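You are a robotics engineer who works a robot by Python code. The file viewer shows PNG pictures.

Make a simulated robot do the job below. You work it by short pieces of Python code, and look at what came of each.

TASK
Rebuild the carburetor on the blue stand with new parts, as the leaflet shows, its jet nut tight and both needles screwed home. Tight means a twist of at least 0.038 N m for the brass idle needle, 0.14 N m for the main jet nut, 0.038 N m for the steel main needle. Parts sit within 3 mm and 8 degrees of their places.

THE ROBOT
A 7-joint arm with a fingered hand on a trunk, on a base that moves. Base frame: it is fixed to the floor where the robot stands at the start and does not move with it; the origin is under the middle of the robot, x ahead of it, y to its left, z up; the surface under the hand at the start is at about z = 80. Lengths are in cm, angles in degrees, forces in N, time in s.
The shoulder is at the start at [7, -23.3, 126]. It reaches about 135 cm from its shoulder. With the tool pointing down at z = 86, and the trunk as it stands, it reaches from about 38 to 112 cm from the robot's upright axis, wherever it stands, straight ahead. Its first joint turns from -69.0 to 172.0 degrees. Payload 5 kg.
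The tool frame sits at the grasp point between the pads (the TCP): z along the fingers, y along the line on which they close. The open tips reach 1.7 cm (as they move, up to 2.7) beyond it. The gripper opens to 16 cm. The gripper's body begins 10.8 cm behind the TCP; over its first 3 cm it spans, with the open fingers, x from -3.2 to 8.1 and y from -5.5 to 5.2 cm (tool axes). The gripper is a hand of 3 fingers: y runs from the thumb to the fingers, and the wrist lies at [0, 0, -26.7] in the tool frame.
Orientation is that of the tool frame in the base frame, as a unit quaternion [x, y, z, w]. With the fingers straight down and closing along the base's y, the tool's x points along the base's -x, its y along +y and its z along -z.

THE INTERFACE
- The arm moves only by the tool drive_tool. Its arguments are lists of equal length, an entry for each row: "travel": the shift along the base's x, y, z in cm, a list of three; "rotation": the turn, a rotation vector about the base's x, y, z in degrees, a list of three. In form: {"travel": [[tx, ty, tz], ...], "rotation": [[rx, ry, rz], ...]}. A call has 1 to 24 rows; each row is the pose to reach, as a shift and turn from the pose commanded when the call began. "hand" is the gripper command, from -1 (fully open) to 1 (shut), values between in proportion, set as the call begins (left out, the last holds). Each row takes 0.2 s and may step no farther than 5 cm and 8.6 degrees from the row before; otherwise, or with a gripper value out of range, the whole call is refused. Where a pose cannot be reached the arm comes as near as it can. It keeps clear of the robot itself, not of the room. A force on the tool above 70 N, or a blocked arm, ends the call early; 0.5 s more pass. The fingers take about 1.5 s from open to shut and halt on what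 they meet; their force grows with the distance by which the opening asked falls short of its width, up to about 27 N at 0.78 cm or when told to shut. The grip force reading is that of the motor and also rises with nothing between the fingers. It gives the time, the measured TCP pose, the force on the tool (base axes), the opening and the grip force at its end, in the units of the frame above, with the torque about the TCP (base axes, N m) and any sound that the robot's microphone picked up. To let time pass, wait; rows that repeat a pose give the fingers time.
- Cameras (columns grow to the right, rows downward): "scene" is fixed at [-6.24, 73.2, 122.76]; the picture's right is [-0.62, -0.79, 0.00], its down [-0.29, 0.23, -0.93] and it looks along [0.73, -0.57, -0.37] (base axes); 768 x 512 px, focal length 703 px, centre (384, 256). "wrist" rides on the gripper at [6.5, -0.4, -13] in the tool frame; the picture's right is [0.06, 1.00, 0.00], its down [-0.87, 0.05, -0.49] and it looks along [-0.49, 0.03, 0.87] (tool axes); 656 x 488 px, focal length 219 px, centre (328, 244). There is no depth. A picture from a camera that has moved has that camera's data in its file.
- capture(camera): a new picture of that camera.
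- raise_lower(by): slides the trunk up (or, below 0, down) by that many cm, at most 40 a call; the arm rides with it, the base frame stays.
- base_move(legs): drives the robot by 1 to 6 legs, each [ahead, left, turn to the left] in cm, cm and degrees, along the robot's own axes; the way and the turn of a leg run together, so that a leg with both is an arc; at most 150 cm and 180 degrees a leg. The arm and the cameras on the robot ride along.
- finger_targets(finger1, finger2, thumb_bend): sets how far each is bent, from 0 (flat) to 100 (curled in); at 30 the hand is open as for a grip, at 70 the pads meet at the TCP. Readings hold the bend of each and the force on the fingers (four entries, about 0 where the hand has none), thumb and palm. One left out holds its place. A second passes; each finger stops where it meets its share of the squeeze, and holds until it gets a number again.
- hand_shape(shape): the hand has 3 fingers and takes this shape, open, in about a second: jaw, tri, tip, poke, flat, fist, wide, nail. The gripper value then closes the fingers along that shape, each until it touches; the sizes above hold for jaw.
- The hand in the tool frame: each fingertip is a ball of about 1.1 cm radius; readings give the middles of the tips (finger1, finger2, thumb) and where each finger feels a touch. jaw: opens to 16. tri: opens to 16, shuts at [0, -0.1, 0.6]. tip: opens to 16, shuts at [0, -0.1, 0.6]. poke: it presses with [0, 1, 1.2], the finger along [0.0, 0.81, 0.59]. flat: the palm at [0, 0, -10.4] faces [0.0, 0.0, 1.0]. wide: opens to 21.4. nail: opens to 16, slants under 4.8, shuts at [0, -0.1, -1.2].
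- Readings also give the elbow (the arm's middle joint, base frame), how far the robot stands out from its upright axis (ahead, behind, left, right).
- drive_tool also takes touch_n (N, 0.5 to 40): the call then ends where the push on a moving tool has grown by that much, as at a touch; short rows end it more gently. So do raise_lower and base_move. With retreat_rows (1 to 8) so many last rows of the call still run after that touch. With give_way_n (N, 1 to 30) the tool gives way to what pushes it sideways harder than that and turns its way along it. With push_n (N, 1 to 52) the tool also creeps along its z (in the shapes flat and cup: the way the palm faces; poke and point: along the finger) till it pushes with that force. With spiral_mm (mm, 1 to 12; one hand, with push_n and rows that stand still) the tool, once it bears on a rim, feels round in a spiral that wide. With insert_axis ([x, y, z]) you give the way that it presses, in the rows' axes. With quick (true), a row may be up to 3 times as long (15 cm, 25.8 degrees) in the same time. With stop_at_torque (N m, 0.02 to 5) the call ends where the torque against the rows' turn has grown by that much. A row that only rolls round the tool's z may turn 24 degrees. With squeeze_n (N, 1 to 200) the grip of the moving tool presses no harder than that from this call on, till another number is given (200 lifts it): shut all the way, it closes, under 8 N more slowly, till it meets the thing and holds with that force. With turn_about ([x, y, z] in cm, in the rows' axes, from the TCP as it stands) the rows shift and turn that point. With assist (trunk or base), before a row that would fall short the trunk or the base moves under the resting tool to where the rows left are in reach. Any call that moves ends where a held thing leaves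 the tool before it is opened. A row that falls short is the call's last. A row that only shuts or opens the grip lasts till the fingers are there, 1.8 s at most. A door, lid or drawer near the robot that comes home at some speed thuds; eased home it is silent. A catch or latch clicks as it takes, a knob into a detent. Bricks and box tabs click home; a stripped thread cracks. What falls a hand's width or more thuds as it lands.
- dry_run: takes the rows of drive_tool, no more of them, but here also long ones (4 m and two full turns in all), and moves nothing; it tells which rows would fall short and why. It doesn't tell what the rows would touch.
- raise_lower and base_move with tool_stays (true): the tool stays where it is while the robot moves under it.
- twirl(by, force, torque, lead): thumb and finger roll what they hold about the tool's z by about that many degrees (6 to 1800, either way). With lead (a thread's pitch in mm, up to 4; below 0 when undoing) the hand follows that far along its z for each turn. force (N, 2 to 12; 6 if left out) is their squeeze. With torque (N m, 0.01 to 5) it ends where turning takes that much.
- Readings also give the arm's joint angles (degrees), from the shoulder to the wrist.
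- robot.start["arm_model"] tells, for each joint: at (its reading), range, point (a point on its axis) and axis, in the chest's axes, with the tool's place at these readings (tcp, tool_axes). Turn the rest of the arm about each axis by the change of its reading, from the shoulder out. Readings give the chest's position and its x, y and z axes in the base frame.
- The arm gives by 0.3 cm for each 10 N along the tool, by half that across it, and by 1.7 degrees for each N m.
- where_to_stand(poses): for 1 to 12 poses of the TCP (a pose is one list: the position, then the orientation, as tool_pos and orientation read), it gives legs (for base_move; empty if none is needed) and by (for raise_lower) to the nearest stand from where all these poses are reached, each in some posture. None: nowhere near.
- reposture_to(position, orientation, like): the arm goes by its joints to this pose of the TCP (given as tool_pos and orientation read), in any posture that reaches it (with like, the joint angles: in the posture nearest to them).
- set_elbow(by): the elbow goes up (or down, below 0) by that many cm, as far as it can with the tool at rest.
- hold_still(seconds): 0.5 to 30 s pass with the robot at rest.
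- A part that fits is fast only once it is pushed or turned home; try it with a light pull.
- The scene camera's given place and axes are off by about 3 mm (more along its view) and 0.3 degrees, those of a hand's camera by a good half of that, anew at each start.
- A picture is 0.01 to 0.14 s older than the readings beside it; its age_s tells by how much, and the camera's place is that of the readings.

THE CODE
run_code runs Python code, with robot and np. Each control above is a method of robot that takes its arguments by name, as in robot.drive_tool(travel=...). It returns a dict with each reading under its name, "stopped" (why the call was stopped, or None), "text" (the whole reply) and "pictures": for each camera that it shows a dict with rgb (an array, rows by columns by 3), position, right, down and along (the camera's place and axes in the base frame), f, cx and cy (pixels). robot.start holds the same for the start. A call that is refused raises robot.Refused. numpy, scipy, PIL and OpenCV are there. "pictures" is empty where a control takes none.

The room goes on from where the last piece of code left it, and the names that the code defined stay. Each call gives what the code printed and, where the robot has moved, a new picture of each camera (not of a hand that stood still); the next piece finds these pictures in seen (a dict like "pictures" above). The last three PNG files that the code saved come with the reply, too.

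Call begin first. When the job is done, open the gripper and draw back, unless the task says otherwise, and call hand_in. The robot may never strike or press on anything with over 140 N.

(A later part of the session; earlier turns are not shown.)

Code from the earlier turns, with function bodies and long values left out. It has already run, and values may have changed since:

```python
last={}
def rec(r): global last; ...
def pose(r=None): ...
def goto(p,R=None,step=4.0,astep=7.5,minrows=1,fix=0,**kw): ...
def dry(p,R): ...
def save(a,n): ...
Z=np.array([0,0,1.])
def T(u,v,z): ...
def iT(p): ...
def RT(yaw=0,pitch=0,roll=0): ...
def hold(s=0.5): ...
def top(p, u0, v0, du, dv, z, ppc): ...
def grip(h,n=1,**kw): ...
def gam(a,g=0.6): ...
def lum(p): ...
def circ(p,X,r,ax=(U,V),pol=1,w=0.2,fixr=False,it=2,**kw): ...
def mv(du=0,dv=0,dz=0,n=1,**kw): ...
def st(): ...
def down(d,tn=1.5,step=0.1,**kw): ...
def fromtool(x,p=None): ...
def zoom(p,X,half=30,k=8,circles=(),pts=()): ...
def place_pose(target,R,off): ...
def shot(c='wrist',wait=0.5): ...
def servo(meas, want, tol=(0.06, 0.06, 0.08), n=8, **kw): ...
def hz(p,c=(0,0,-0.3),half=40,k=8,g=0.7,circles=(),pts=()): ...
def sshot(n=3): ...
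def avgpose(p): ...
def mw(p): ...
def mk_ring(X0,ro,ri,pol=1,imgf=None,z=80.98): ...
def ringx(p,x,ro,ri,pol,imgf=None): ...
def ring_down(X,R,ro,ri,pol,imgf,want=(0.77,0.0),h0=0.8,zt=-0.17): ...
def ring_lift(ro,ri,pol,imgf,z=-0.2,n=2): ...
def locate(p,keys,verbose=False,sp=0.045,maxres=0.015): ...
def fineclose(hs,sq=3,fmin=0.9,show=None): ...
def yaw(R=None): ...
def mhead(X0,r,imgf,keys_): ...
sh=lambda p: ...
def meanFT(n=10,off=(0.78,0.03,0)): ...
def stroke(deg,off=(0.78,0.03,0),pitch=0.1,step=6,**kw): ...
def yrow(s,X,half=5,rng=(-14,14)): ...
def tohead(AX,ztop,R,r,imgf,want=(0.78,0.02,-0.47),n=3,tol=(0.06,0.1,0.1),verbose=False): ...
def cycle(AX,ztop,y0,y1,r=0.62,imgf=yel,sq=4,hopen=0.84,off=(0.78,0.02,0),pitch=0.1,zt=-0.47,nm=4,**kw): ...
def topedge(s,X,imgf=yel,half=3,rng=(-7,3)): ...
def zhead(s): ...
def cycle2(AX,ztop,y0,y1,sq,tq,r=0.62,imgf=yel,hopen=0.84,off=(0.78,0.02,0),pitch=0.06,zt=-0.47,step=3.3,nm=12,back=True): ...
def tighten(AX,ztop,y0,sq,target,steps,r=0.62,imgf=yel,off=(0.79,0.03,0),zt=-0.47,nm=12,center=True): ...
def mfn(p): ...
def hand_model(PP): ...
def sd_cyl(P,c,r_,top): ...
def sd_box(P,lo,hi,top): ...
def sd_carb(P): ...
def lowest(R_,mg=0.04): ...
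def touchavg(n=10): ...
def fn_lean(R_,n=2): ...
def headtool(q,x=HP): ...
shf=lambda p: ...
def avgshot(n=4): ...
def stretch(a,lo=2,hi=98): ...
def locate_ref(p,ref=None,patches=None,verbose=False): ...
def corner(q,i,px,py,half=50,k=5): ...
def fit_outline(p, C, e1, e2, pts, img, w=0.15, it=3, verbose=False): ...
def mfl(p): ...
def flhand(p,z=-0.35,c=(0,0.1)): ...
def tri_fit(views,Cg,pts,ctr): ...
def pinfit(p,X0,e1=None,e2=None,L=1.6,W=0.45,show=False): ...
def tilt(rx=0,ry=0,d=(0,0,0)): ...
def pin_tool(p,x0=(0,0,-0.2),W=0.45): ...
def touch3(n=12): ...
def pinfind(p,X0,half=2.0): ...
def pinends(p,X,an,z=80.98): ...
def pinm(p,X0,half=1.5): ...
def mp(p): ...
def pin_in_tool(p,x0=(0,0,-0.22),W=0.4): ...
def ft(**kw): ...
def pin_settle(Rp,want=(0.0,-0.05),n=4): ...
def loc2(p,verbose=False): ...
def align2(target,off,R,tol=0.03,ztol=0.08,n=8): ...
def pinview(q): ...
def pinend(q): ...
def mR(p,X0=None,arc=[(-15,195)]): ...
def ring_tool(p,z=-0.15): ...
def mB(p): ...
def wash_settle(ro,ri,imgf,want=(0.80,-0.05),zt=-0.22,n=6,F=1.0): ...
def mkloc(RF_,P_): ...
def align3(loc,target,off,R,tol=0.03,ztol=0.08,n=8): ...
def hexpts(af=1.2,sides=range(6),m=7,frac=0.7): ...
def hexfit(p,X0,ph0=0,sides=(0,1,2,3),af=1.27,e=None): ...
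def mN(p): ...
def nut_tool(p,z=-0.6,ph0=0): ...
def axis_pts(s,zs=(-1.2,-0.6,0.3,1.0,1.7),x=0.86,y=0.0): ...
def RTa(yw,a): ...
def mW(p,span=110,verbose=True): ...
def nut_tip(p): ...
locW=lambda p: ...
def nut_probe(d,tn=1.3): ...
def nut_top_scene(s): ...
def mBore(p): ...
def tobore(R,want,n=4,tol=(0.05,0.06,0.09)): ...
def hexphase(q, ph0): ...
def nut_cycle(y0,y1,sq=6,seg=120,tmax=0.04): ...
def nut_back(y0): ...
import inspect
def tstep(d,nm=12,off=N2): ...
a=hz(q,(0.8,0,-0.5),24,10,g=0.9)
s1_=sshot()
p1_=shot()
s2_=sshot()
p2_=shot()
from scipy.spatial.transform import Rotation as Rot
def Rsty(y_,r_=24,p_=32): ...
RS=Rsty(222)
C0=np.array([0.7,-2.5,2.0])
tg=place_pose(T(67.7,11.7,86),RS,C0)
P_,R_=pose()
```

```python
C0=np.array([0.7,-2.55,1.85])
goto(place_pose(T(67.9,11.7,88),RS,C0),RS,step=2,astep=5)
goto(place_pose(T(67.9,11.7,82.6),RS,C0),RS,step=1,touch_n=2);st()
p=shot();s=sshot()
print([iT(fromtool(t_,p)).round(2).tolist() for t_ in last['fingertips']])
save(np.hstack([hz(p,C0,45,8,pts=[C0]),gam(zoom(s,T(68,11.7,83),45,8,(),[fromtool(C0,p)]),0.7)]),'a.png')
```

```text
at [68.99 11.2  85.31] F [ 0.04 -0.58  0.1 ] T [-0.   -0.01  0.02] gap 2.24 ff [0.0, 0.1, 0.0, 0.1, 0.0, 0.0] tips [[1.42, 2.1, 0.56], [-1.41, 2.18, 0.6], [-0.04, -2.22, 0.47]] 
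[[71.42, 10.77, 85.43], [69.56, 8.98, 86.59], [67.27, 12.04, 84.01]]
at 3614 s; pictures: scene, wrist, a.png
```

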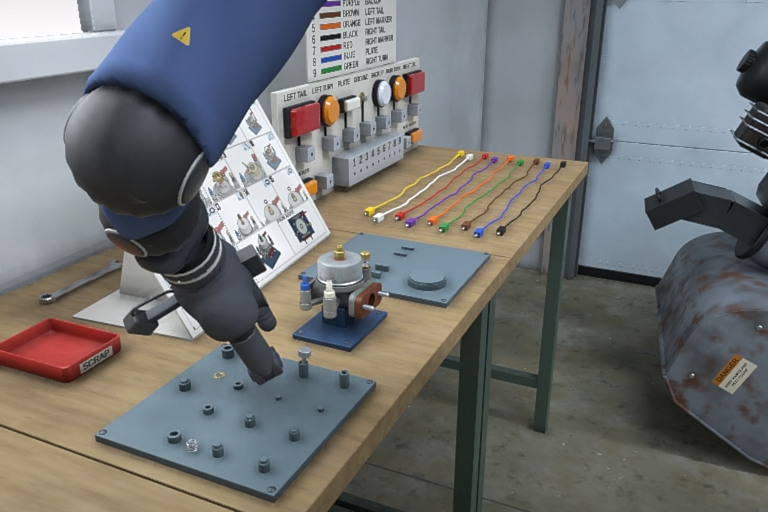

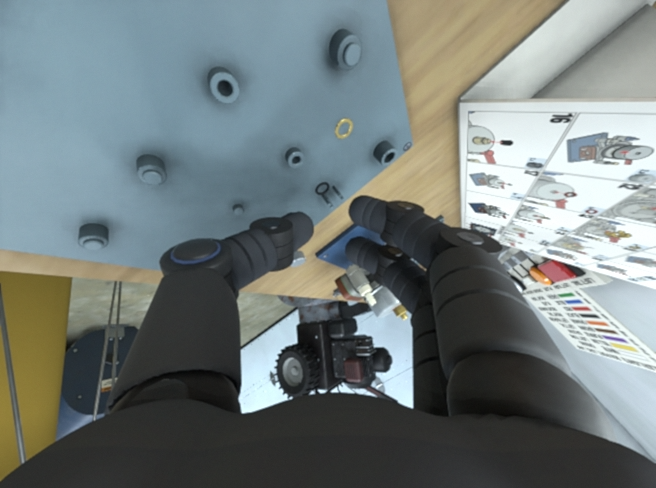

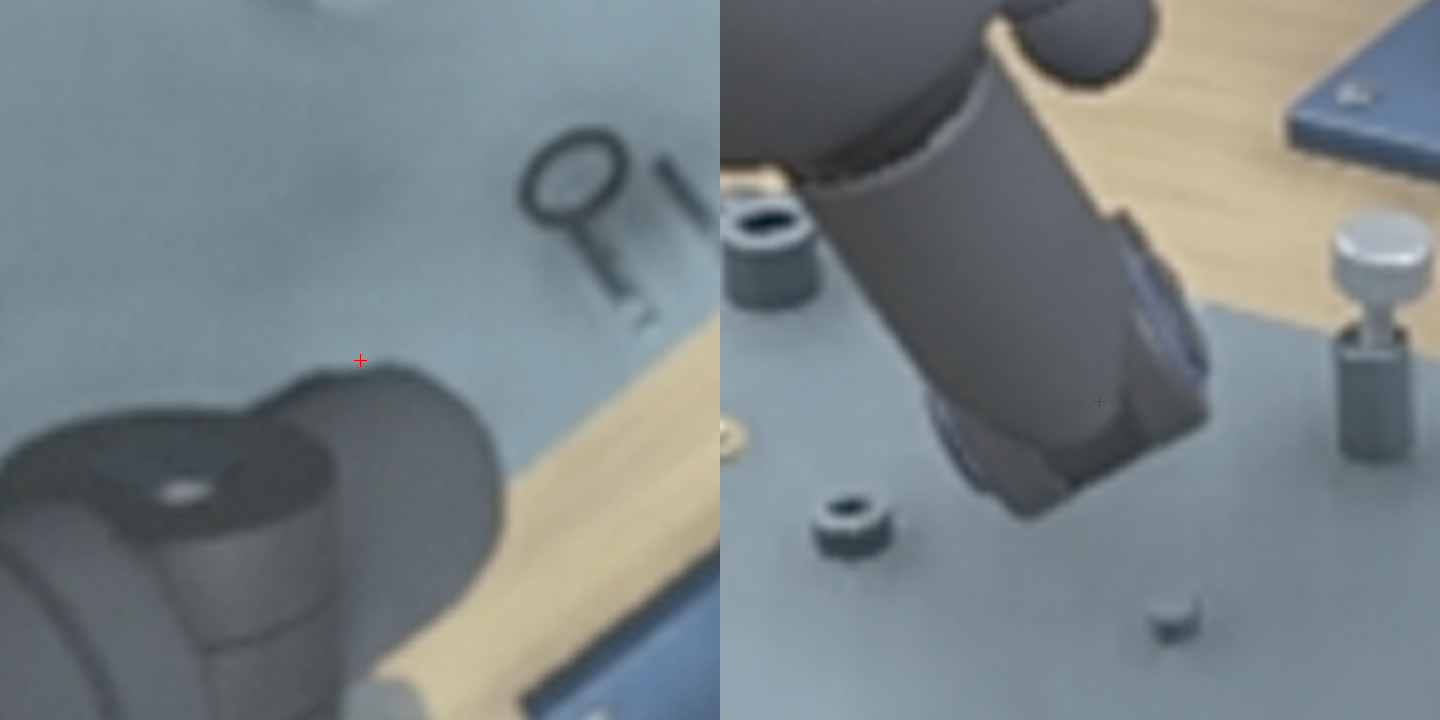

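```python
r=down(1.2,tn=1.0,step=0.12)
if not r['stopped']: r=down(1.0,tn=1.0,step=0.05)
print(r['stopped']);hold(0.5);st()
TT=[]
for i in range(10):
    hold(0.5)
    if last['touch'][2] is not None: TT.append(last['touch'][2])
print(len(TT),np.mean(TT,0) if TT else None,np.std(TT,0) if TT else None,last['finger forces'],iT(last['mean force']))
p=avgpose(avgshot(3))
if TT:
    C1=np.mean(TT,0);print(iT(fromtool(C1,p)))
    print([iT(fromtool(t_,p)).round(2).tolist() for t_ in last['fingertips']])
    save(hz(p,C0,30,12,pts=[C0,C1],g=0.6),'a.png')
```

```text
stopped in row 9: the force on the tool changed by as much as was asked; the commanded pose now lies on the row's line, as far along as the tool got
at [68.95 11.28 83.94] F [ 0.3  -0.05  1.36] T [ 0.01 -0.02  0.02] gap 2.26 ff [0.0, 0.0, 0.0, 0.1, 1.6, 0.0] tips [[1.42, 2.1, 0.56], [-1.41, 2.18, 0.6], [-0.05, -2.32, 0.57]] {'touch': [None, None, [0.64, -2.52, 1.88]]}
10 [ 0.69 -2.6   1.88] [0.02 0.06 0.07] [0.0, 0.0, 0.0, 0.1, 1.6, 0.0] [-0.63  0.55  1.23]
[67.77 11.83 80.9 ]
[[71.57, 10.81, 83.88], [69.71, 9.01, 85.04], [67.42, 12.08, 82.4]]
at 3625 s; pictures: scene, wrist, a.png
```

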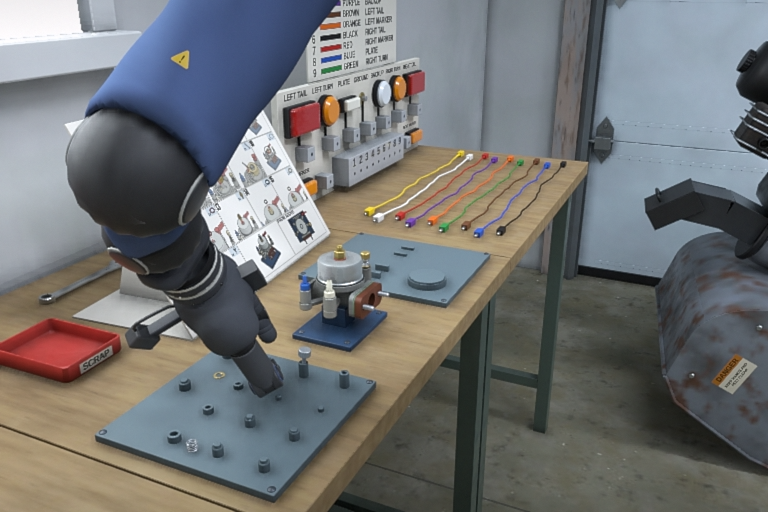

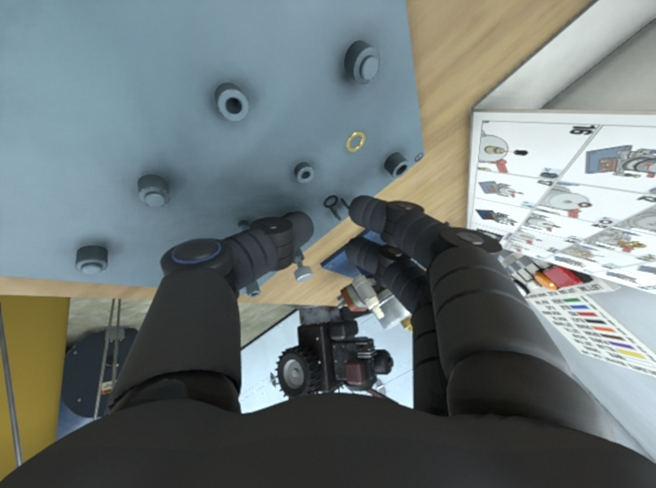

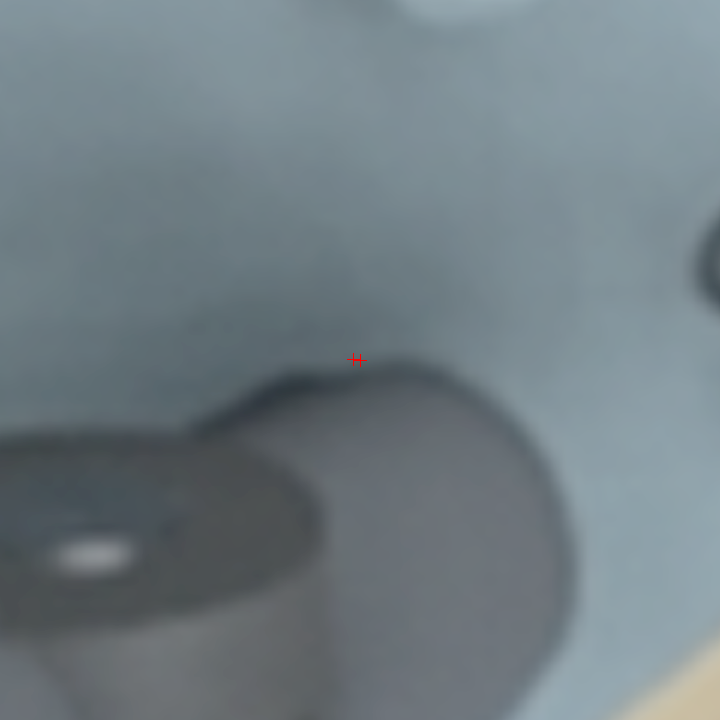

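```python
def mO2(p,X0,arc=None):
    X,r,res,n=circ(p,X0,0.61,pol=1,w=0.25,it=3,fixr=True,**({} if arc is None else {'arc':arc}))
    return X,res,n
X,res,n=mO2(p,T(70.09,10.0,80.98),arc=[(-30,200)]);print('ring seen at',iT(X).round(3),res,n)
dC=X-T(70.09,10.0,80.98)
mv(0,0,1.4,n=3)
goto(place_pose(T(70.05,10.24,82.3)+dC,RS,C1),RS,step=0.8,touch_n=1.5)
for zz in (81.5,81.25):
    goto(place_pose(T(70.05,10.24,zz)+dC,RS,C1),RS,step=0.2,touch_n=1.0,fix=0)
    p=avgpose(avgshot(2));X,res,n=mO2(p,T(70.09,10.0,80.98)+dC,arc=[(-30,140)]);d=iT(fromtool(C1,p)-X);print('corner-ring',d.round(3),res,n);st()
save(hz(p,C1,26,14,pts=[C1],g=0.6),'a.png')
```

```text
ring seen at [70.07 10.13 80.98] 0.011621772788439871 30
corner-ring [0.01 0.43 0.64] 0.010301306535496279 22
at [71.33  9.93 84.65] F [-0.11  0.05 -0.23] T [ 0.02 -0.01 -0.03] gap 2.19 ff [0.1, 0.1, 0.0, 0.0, 0.0, 0.0] tips [[1.42, 2.1, 0.56], [-1.41, 2.18, 0.6], [-0.01, -2.26, 0.53]] 
corner-ring [-0.06  0.33  0.22] 0.012129088055680266 22
at [71.27  9.79 84.16] F [-0.17 -0.08  0.29] T [-0.04 -0.    0.03] gap 2.19 ff [0.1, 0.0, 0.0, 0.1, 0.0, 0.0] tips [[1.42, 2.1, 0.56], [-1.41, 2.18, 0.6], [-0.01, -2.26, 0.53]]
at 3631 s; pictures: scene, wrist, a.png
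```

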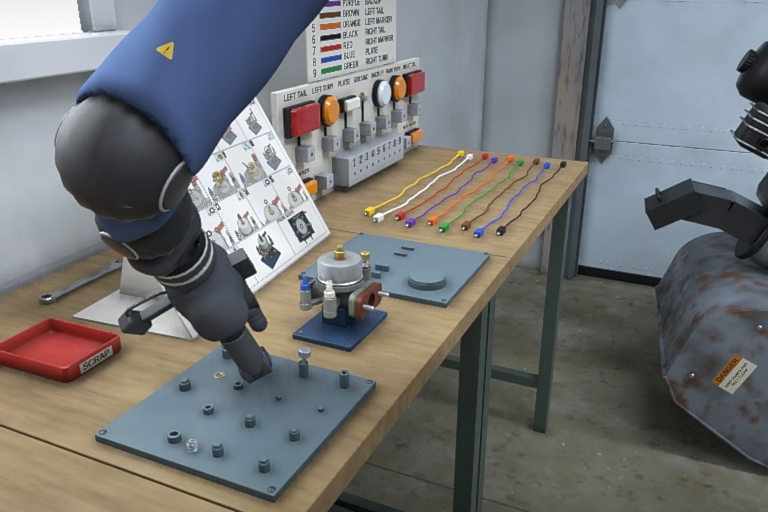

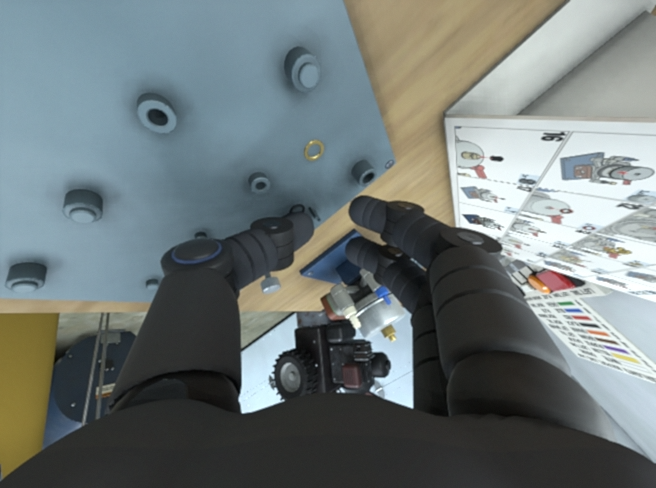

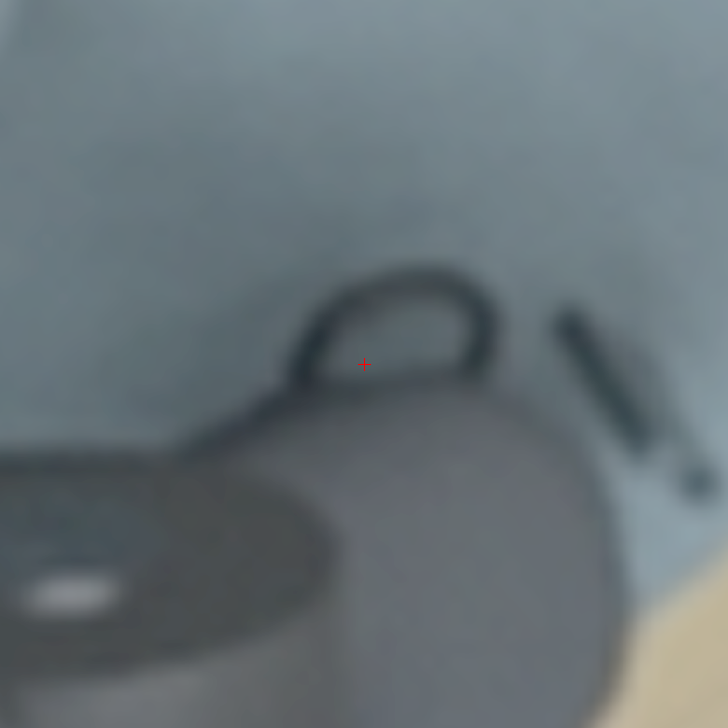

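```python
mv(0.03,-0.15,0)
r=down(0.5,tn=0.8,step=0.03);hold(0.6);st()
p=avgpose(avgshot(2));X,res,n=mO2(p,T(70.09,10.0,80.98)+dC,arc=[(-30,140)]);d=iT(fromtool(C1,p)-X);print('corner-ring',d.round(3),res,n,iT(fromtool(C1,p)))
save(hz(p,C1,26,14,pts=[C1],g=0.6),'a.png')
```

```text
at [71.24  9.65 84.05] F [0.26 0.32 0.54] T [-0.01  0.02  0.02] gap 2.27 ff [0.0, 0.0, 0.0, 0.0, 0.8, 0.1] tips [[1.42, 2.1, 0.56], [-1.41, 2.18, 0.6], [-0.01, -2.26, 0.53]] {'touch': [None, None, [0.71, -2.77, 1.59]]}
corner-ring [0.   0.22 0.09] 0.012055879546667148 22 [70.05 10.22 81.07]
at 3635 s; pictures: scene, wrist, a.png
```

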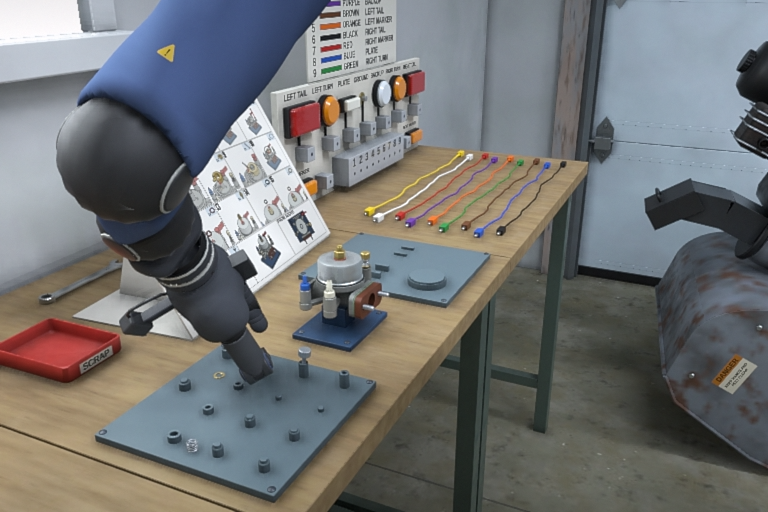

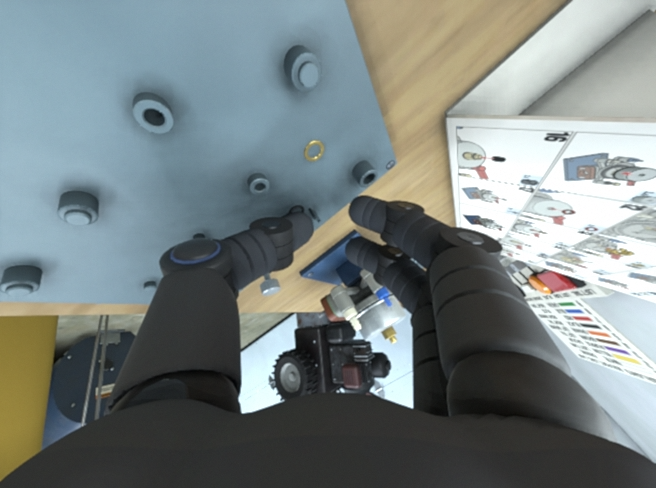

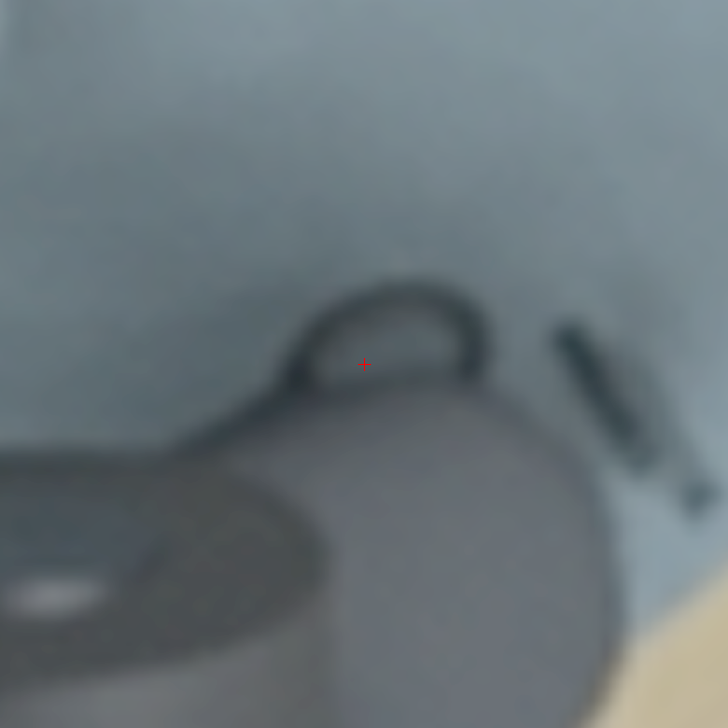

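```python
print(iT(fromtool(last['touch'][2],p)))
ims=[hz(p,C1,26,9,pts=[C1],g=0.6)]
for k in range(2):
    r=mv(-0.16,0.19,0,n=3,touch_n=3);hold(0.5);st()
    p=avgpose(avgshot(2));Xg=fromtool(C1,p)+T(0.05,-0.2,0);Xg[2]=80.98
    X,res,n=mO2(p,Xg,arc=[(-30,140)]);d=iT(fromtool(C1,p)-X);print('ring',iT(X).round(2),'corner-ring',d.round(3),res,n)
    ims.append(hz(p,C1,26,9,pts=[C1],g=0.6))
save(np.hstack(ims),'a.png')
```

```text
[69.92 10.48 81.25]
at [71.14  9.82 83.94] F [ 0.4  -0.27  0.78] T [-0.03 -0.03  0.  ] gap 2.26 ff [0.0, 0.1, 0.0, 0.1, 0.8, 0.0] tips [[1.42, 2.1, 0.56], [-1.41, 2.18, 0.6], [-0.01, -2.26, 0.53]] {'touch': [None, None, [0.72, -2.75, 1.63]]}
ring [69.93 10.26 80.98] corner-ring [-0.07  0.09 -0.06] 0.010598508529091222 22
at [70.97 10.02 84.  ] F [ 0.67 -0.4   1.76] T [-0.01  0.03 -0.01] gap 2.24 ff [0.1, 0.1, 0.1, 0.0, 1.7, 0.0] tips [[1.42, 2.1, 0.56], [-1.41, 2.18, 0.6], [-0.01, -2.26, 0.53]] {'touch': [None, None, [0.66, -2.72, 1.57]]}
ring [69.77 10.4  80.98] corner-ring [-0.03  0.16  0.02] 0.012620172092111692 22
at 3639 s; pictures: scene, wrist, a.png
```

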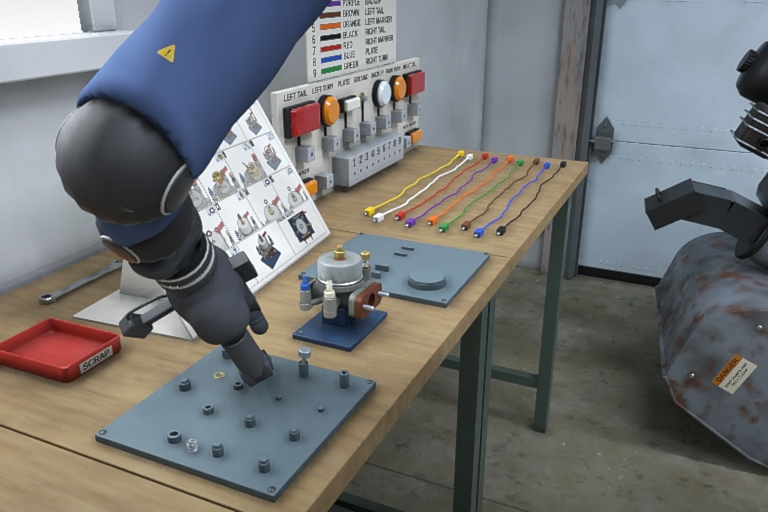

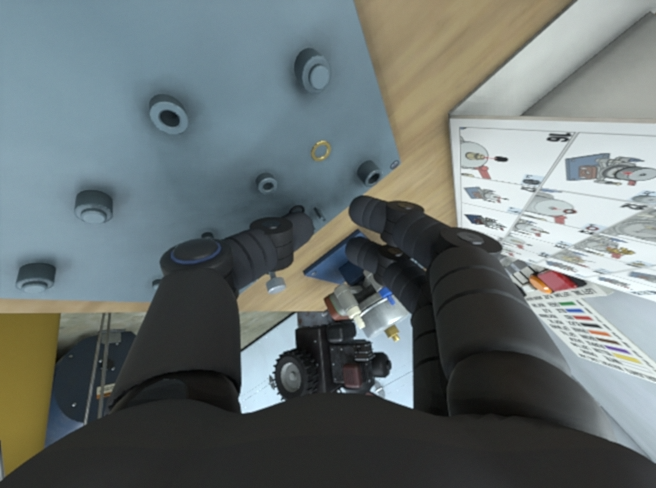

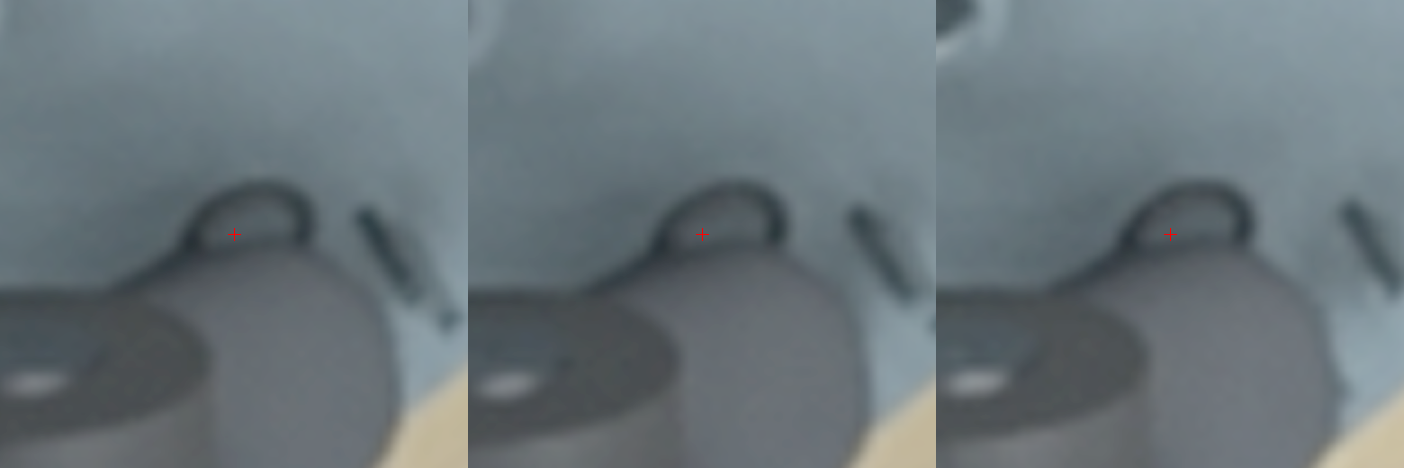

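```python
ims=[]
for k in range(7):
    rem=iT(T(68.45,11.5,80.98)-X)[:2];L=np.linalg.norm(rem)
    if L<0.08: break
    stp=rem*min(1,0.32/L);fz=last['mean force'][2]
    r=mv(stp[0],stp[1],np.clip((fz-1.0)*0.02,-0.03,0.04),n=3,touch_n=3);hold(0.5)
    p=avgpose(avgshot(2));Xg=fromtool(C1,p)+T(0.05,-0.17,0);Xg[2]=80.98
    X,res,n=mO2(p,Xg,arc=[(-30,140)]);d=iT(fromtool(C1,p)-X);print('ring',iT(X).round(2),'corner-ring',d.round(2),round(res,3),iT(last['mean force']),last['touch'])
    if np.hypot(d[0],d[1])>0.4: break
a=hz(p,C1,26,9,pts=[C1],g=0.6)
mv(0,0,0.6,n=4);mv(0,0,4,n=3)
p=avgpose(avgshot(2));X,res,n=mO2(p,X);print('ring',iT(X).round(3),res,n)
save(np.hstack([a,gam(zoom(p,X,26,9),0.7)]),'a.png')
```

```text
ring [69.55 10.51 80.98] corner-ring [-0.03  0.17  0.06] 0.011 [ 0.75 -0.17  1.66] [None, None, [0.64, -2.76, 1.64]]
ring [69.2  10.87 80.98] corner-ring [-0.03  0.17  0.07] 0.002 [ 0.38 -0.25  1.79] [None, None, [0.63, -2.75, 1.63]]
ring [69.12 10.91 80.98] corner-ring [-0.08  0.22  0.12] 0.012 [ 0.25 -0.78  1.6 ] [None, None, [0.7, -2.8, 1.71]]
ring [68.99 11.26 80.98] corner-ring [-0.14  0.11  0.02] 0.01 [ 0.87 -0.01  1.34] [None, None, [0.7, -2.83, 1.63]]
ring [68.61 11.48 80.98] corner-ring [-0.13  0.18  0.11] 0.011 [ 0.76 -0.97  1.11] [None, None, [0.78, -2.78, 1.72]]
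ring [68.53 11.43 80.98] corner-ring [-0.21  0.11  0.06] 0.012 [ 0.81 -0.56  1.27] [None, None, [0.68, -2.79, 1.64]]
Traceback (most recent call last):
  File "code317", line 9, in <module>
    X,res,n=mO2(p,Xg,arc=[(-30,140)]);d=iT(fromtool(C1,p)-X);print('ring',iT(X).round(2),'corner-ring',d.round(2),round(res,3),iT(last['mean force']),last['touch'])
                                                                                                                                                      ~~~~^^^^^^^^^
KeyError: 'touch'
at 3653 s; pictures: scene, wrist
```

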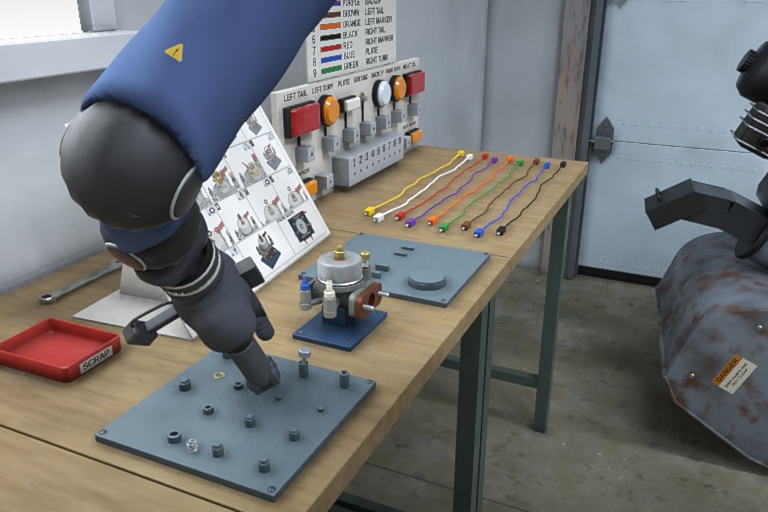

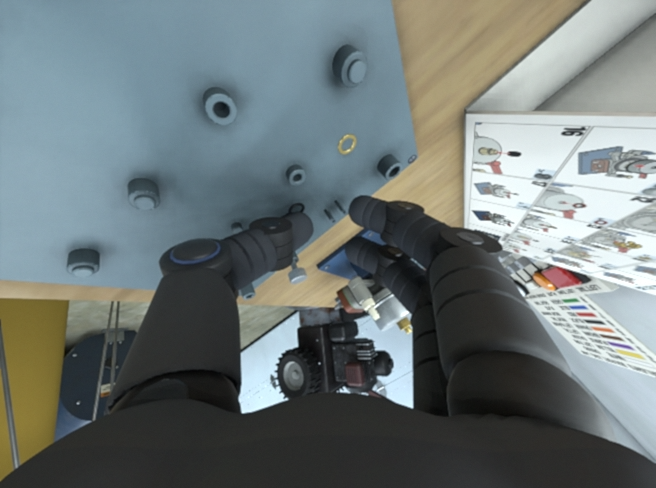

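```python
mv(0,0,0.6,n=4);mv(0,0,5,n=4)
goto(T(69,14,93),RT(215),step=2,astep=5)
goto(T(69,14,94),RT(150),step=2,astep=8);goto(T(69,14,94),RT(84),step=2,astep=8)
rec(robot.hand_shape(shape='nail'));hold(1.0);grip(0.78,n=3,squeeze_n=4);hold(0.5);st();print(last['shape'])
R=RT(84)
goto(place_pose(T(68.45,11.5,85.0),R,(0.8,0,0)),R,step=2,fix=1)
p=locate(avgshot(3),['bh','fn','w2'],verbose=True)
X,res,n=mO2(p,T(68.45,11.5,80.98));print('ring',iT(X).round(3),res,n);O2=X.copy()
save(gam(top(p,68.5,11.5,12,12,81.0,70),0.8),'a.png')
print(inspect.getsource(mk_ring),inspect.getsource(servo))
```

```text
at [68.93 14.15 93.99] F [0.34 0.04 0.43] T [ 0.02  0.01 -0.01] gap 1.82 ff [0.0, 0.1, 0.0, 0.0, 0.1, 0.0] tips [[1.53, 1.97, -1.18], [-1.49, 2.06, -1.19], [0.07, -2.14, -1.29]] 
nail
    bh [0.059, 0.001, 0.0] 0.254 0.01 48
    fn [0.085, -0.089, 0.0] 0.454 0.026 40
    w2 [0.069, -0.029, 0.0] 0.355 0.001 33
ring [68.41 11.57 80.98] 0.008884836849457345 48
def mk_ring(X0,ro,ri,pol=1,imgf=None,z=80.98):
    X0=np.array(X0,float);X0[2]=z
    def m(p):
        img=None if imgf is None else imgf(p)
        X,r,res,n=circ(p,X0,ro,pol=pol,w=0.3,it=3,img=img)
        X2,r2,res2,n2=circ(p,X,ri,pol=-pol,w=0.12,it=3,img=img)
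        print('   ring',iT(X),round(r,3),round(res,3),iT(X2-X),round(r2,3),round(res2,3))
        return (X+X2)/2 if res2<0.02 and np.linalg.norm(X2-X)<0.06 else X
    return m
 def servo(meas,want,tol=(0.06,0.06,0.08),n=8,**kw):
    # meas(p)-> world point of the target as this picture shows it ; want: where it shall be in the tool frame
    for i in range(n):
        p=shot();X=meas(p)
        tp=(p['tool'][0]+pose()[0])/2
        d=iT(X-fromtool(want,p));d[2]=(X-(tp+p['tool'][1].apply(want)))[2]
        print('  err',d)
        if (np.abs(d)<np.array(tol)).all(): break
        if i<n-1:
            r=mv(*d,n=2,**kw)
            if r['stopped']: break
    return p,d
at 3670 s; pictures: scene, wrist, a.png
```

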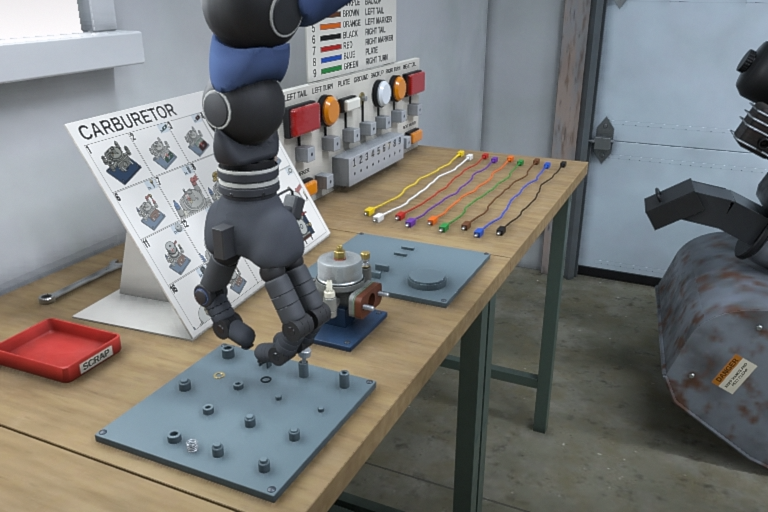

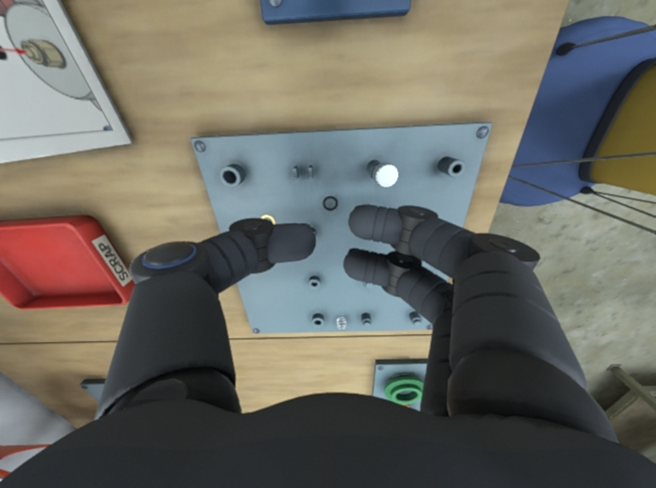

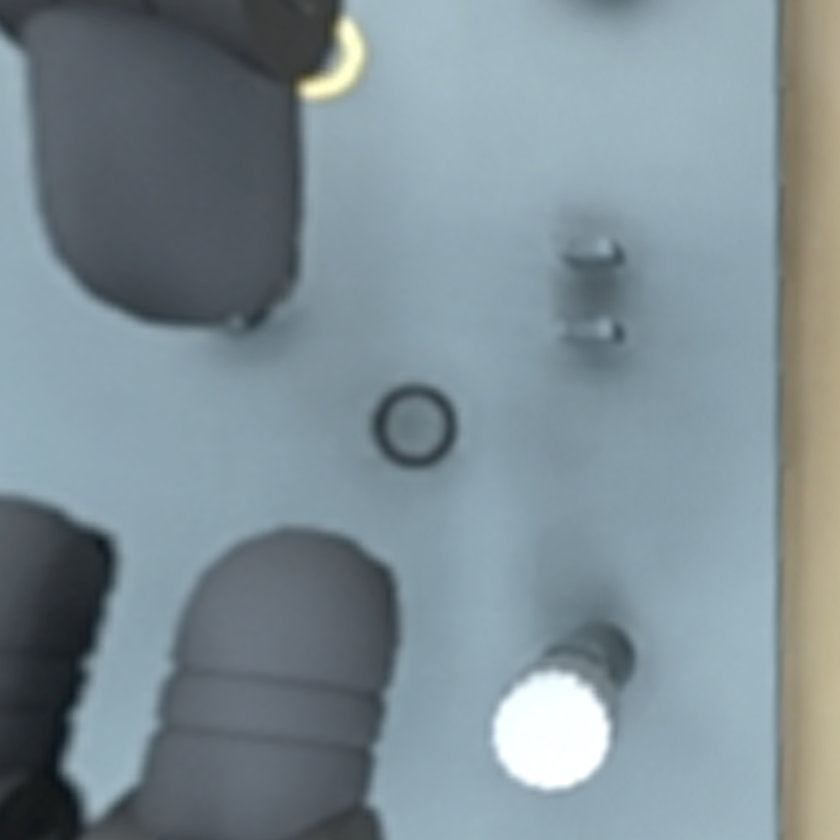

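```python
R=RT(74)
grip(0.82,n=2,squeeze_n=3)
goto(place_pose(O2+Z*4,R,(0.8,0,0)),R,step=1.5,fix=1)
goto(place_pose(O2+Z*1.2,R,(0.8,0,0)),R,step=0.5,touch_n=1.0);st()
p=ring_down(O2,R,0.61,0.42,1,None,want=(0.79,-0.03),h0=0.82,zt=-0.2)
s=sshot()
save(np.hstack([hz(p,(0.8,0,-0.3),30,10),gam(zoom(s,O2,50,6),0.7)]),'a.png')
```

```text
at [68.51 12.35 82.35] F [-0.18 -0.13 -1.6 ] T [-0.   -0.02  0.01] gap 1.47 ff [0.0, 0.0, 0.1, 0.0, 0.0, 0.0] tips [[1.57, 1.8, -1.24], [-1.56, 1.72, -1.24], [-0.03, -1.89, -1.28]] 
   ring [68.39 11.57 80.98] 0.616 0.0 [0.01 0.   0.  ] 0.417 0.009
  err [ 0.02 -0.04 -0.25]
   ring [68.44 11.56 80.98] 0.612 0.002 [ 0.01 -0.01  0.  ] 0.418 0.006
  err [-0.04 -0.05  0.07]
down (array([ 0.81,  0.03, -0.2 ]), array([ 0.8 ,  0.04, -0.2 ]), np.float64(0.0), np.float64(0.006))
at [68.63 12.37 80.8 ] F [-0.07  0.08  1.48] T [ 0.   -0.01  0.01] gap 1.48 ff [0.1, 0.0, 0.1, 0.1, 1.6, 0.0] tips [[1.57, 1.8, -1.24], [-1.56, 1.72, -1.24], [-0.03, -1.89, -1.28]] {'touch': [None, None, [-0.01, -1.88, -0.03]]}
at 3681 s; pictures: scene, wrist, a.png
```

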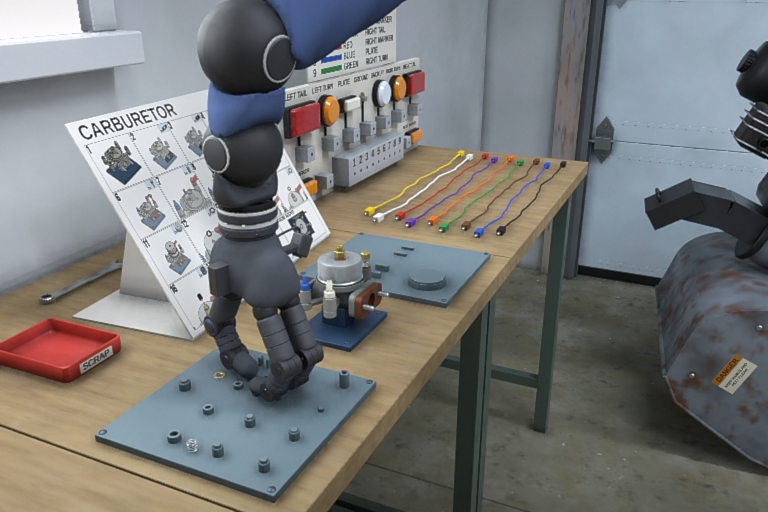

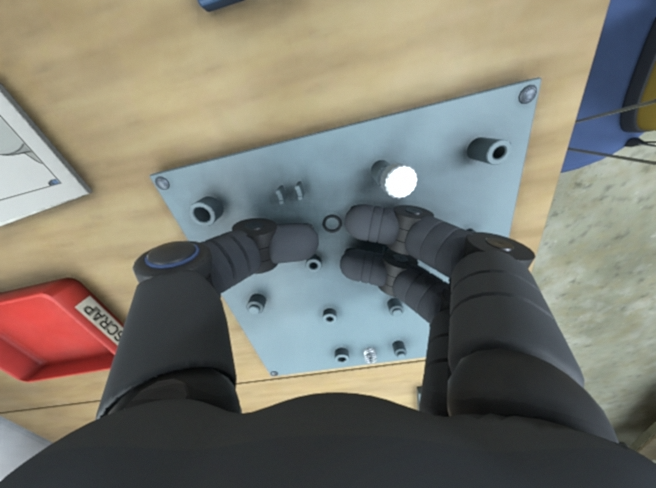

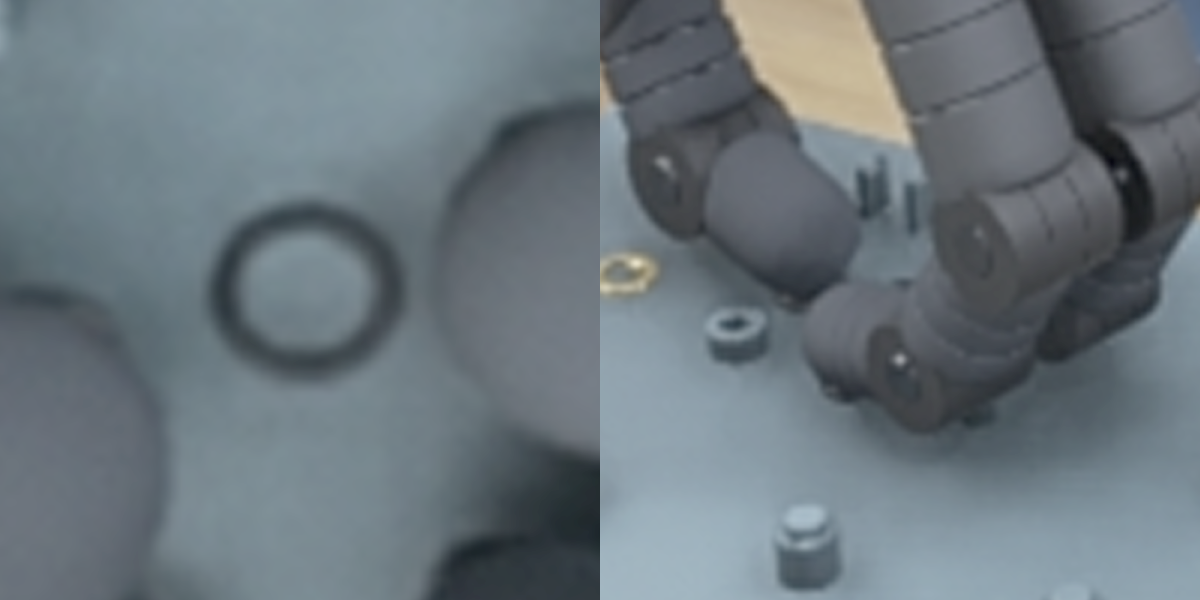

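```python
grip(0.9,n=2,squeeze_n=3)
p=wash_settle(0.61,0.42,lambda p:-lum(p),want=(0.79,-0.03),zt=-0.2)
ims=fineclose([0.94,0.952,0.96],sq=3,fmin=1.9)
for i_ in range(1): print(ringx(shot(),(0.79,0,-0.2),0.61,0.42,1))
save(np.hstack(ims),'a.png')
```

```text
down [ 0.78  0.04 -0.2 ] at [68.62 12.34 80.79] F [0.14 0.02 1.02] T [-0.01 -0.02 -0.01] gap 0.86 ff [0.9, 0.2, 0.0, 0.0, 0.1, 0.0] tips [[1.51, 1.49, -1.22], [-1.49, 1.45, -1.19], [-0.04, -1.52, -1.25]] {'touch': [[1.57, 1.51, -0.03], None, None]}
0.94 at [68.62 12.33 80.78] F [ 0.33 -0.37  0.51] T [-0.01  0.05  0.01] gap 0.55 ff [1.7, 0.0, 0.0, 0.0, 1.0, 0.1] tips [[1.51, 1.26, -1.17], [-1.44, 1.25, -1.17], [0.01, -1.39, -1.42]] {'touch': [[1.17, 0.89, -0.18], None, [0.65, -0.58, -0.28]]}
0.952 at [68.62 12.33 80.79] F [-0.07 -0.03  0.72] T [-0.    0.01  0.  ] gap 0.52 ff [1.7, 0.1, 0.1, 0.0, 1.2, 0.0] tips [[1.51, 1.26, -1.17], [-1.44, 1.25, -1.17], [0.01, -1.39, -1.42]] {'touch': [[1.11, 0.8, -0.17], None, [0.67, -0.53, -0.36]]}
0.96 at [68.61 12.34 80.8 ] F [-0.02  0.1   1.37] T [-0.02  0.04  0.01] gap 0.48 ff [2.7, 0.1, 0.0, 0.1, 1.8, 0.0] tips [[1.51, 1.26, -1.17], [-1.42, 1.15, -1.14], [0.01, -1.39, -1.42]] {'touch': [[1.11, 0.78, -0.19], None, [0.75, -0.6, -0.32]]}
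(array([ 0.77,  0.  , -0.2 ]), array([ 0.76,  0.01, -0.2 ]), np.float64(0.01), np.float64(0.007))
at 3689 s; pictures: scene, wrist, a.png
```

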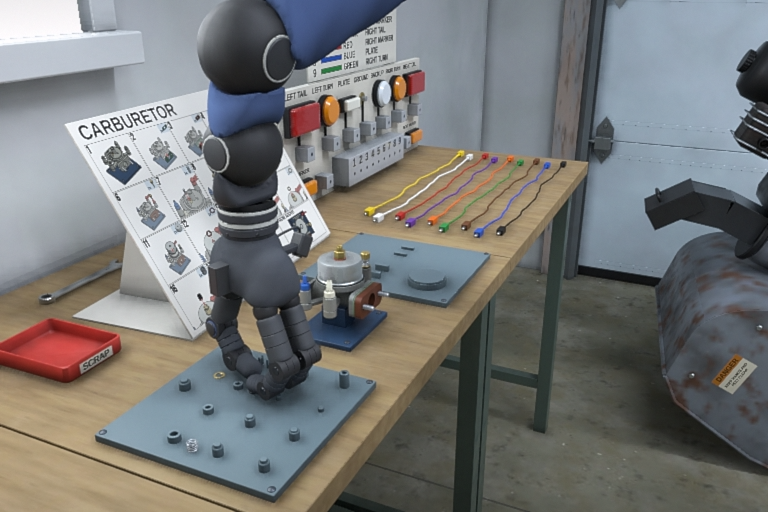

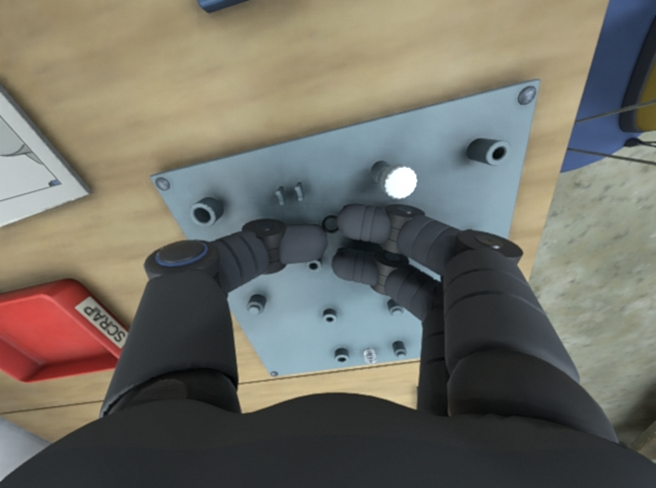

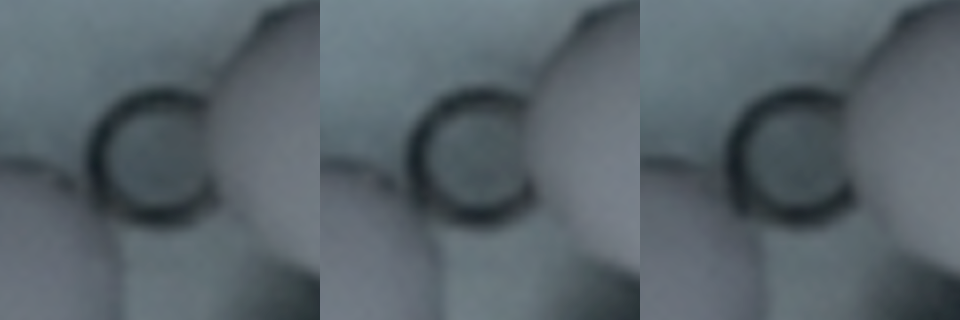

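```python
ims=ring_lift(0.61,0.42,1,None,z=-0.25,n=3)
save(np.hstack(ims),'a.png')
```

```text
None (array([ 0.8 ,  0.01, -0.25]), array([ 0.79,  0.01, -0.25]), np.float64(0.012), np.float64(0.006))
at [68.64 12.18 81.17] F [ 0.02  0.42 -0.36] T [-0.01  0.02 -0.01] gap 0.42 ff [0.8, 0.0, 0.0, 0.0, 0.8, 0.1] tips [[1.45, 1.32, -1.12], [-1.49, 1.27, -1.21], [-0.03, -1.33, -1.29]] {'touch': [[0.9, 0.64, -0.22], None, [0.7, -0.5, -0.15]]}
None (array([ 0.79,  0.01, -0.25]), array([ 0.79,  0.  , -0.25]), np.float64(0.013), np.float64(0.011))
at [68.73 12.29 81.49] F [ 0.08  0.15 -0.4 ] T [0.01 0.02 0.01] gap 0.42 ff [0.8, 0.1, 0.1, 0.0, 0.8, 0.1] tips [[1.45, 1.32, -1.12], [-1.49, 1.27, -1.21], [-0.03, -1.33, -1.29]] {'touch': [[0.92, 0.6, -0.19], None, [0.65, -0.62, -0.14]]}
None (array([ 0.79, -0.  , -0.25]), array([ 0.8 ,  0.03, -0.25]), np.float64(0.011), np.float64(0.008))
at [68.6  12.18 81.88] F [-0.32 -0.15  0.07] T [-0.05 -0.01  0.  ] gap 0.42 ff [0.8, 0.1, 0.0, 0.0, 0.7, 0.0] tips [[1.45, 1.32, -1.12], [-1.49, 1.27, -1.21], [-0.03, -1.33, -1.29]] {'touch': [[0.93, 0.6, -0.27], None, [0.7, -0.63, -0.26]]}
at 3694 s; pictures: scene, wrist, a.png
```

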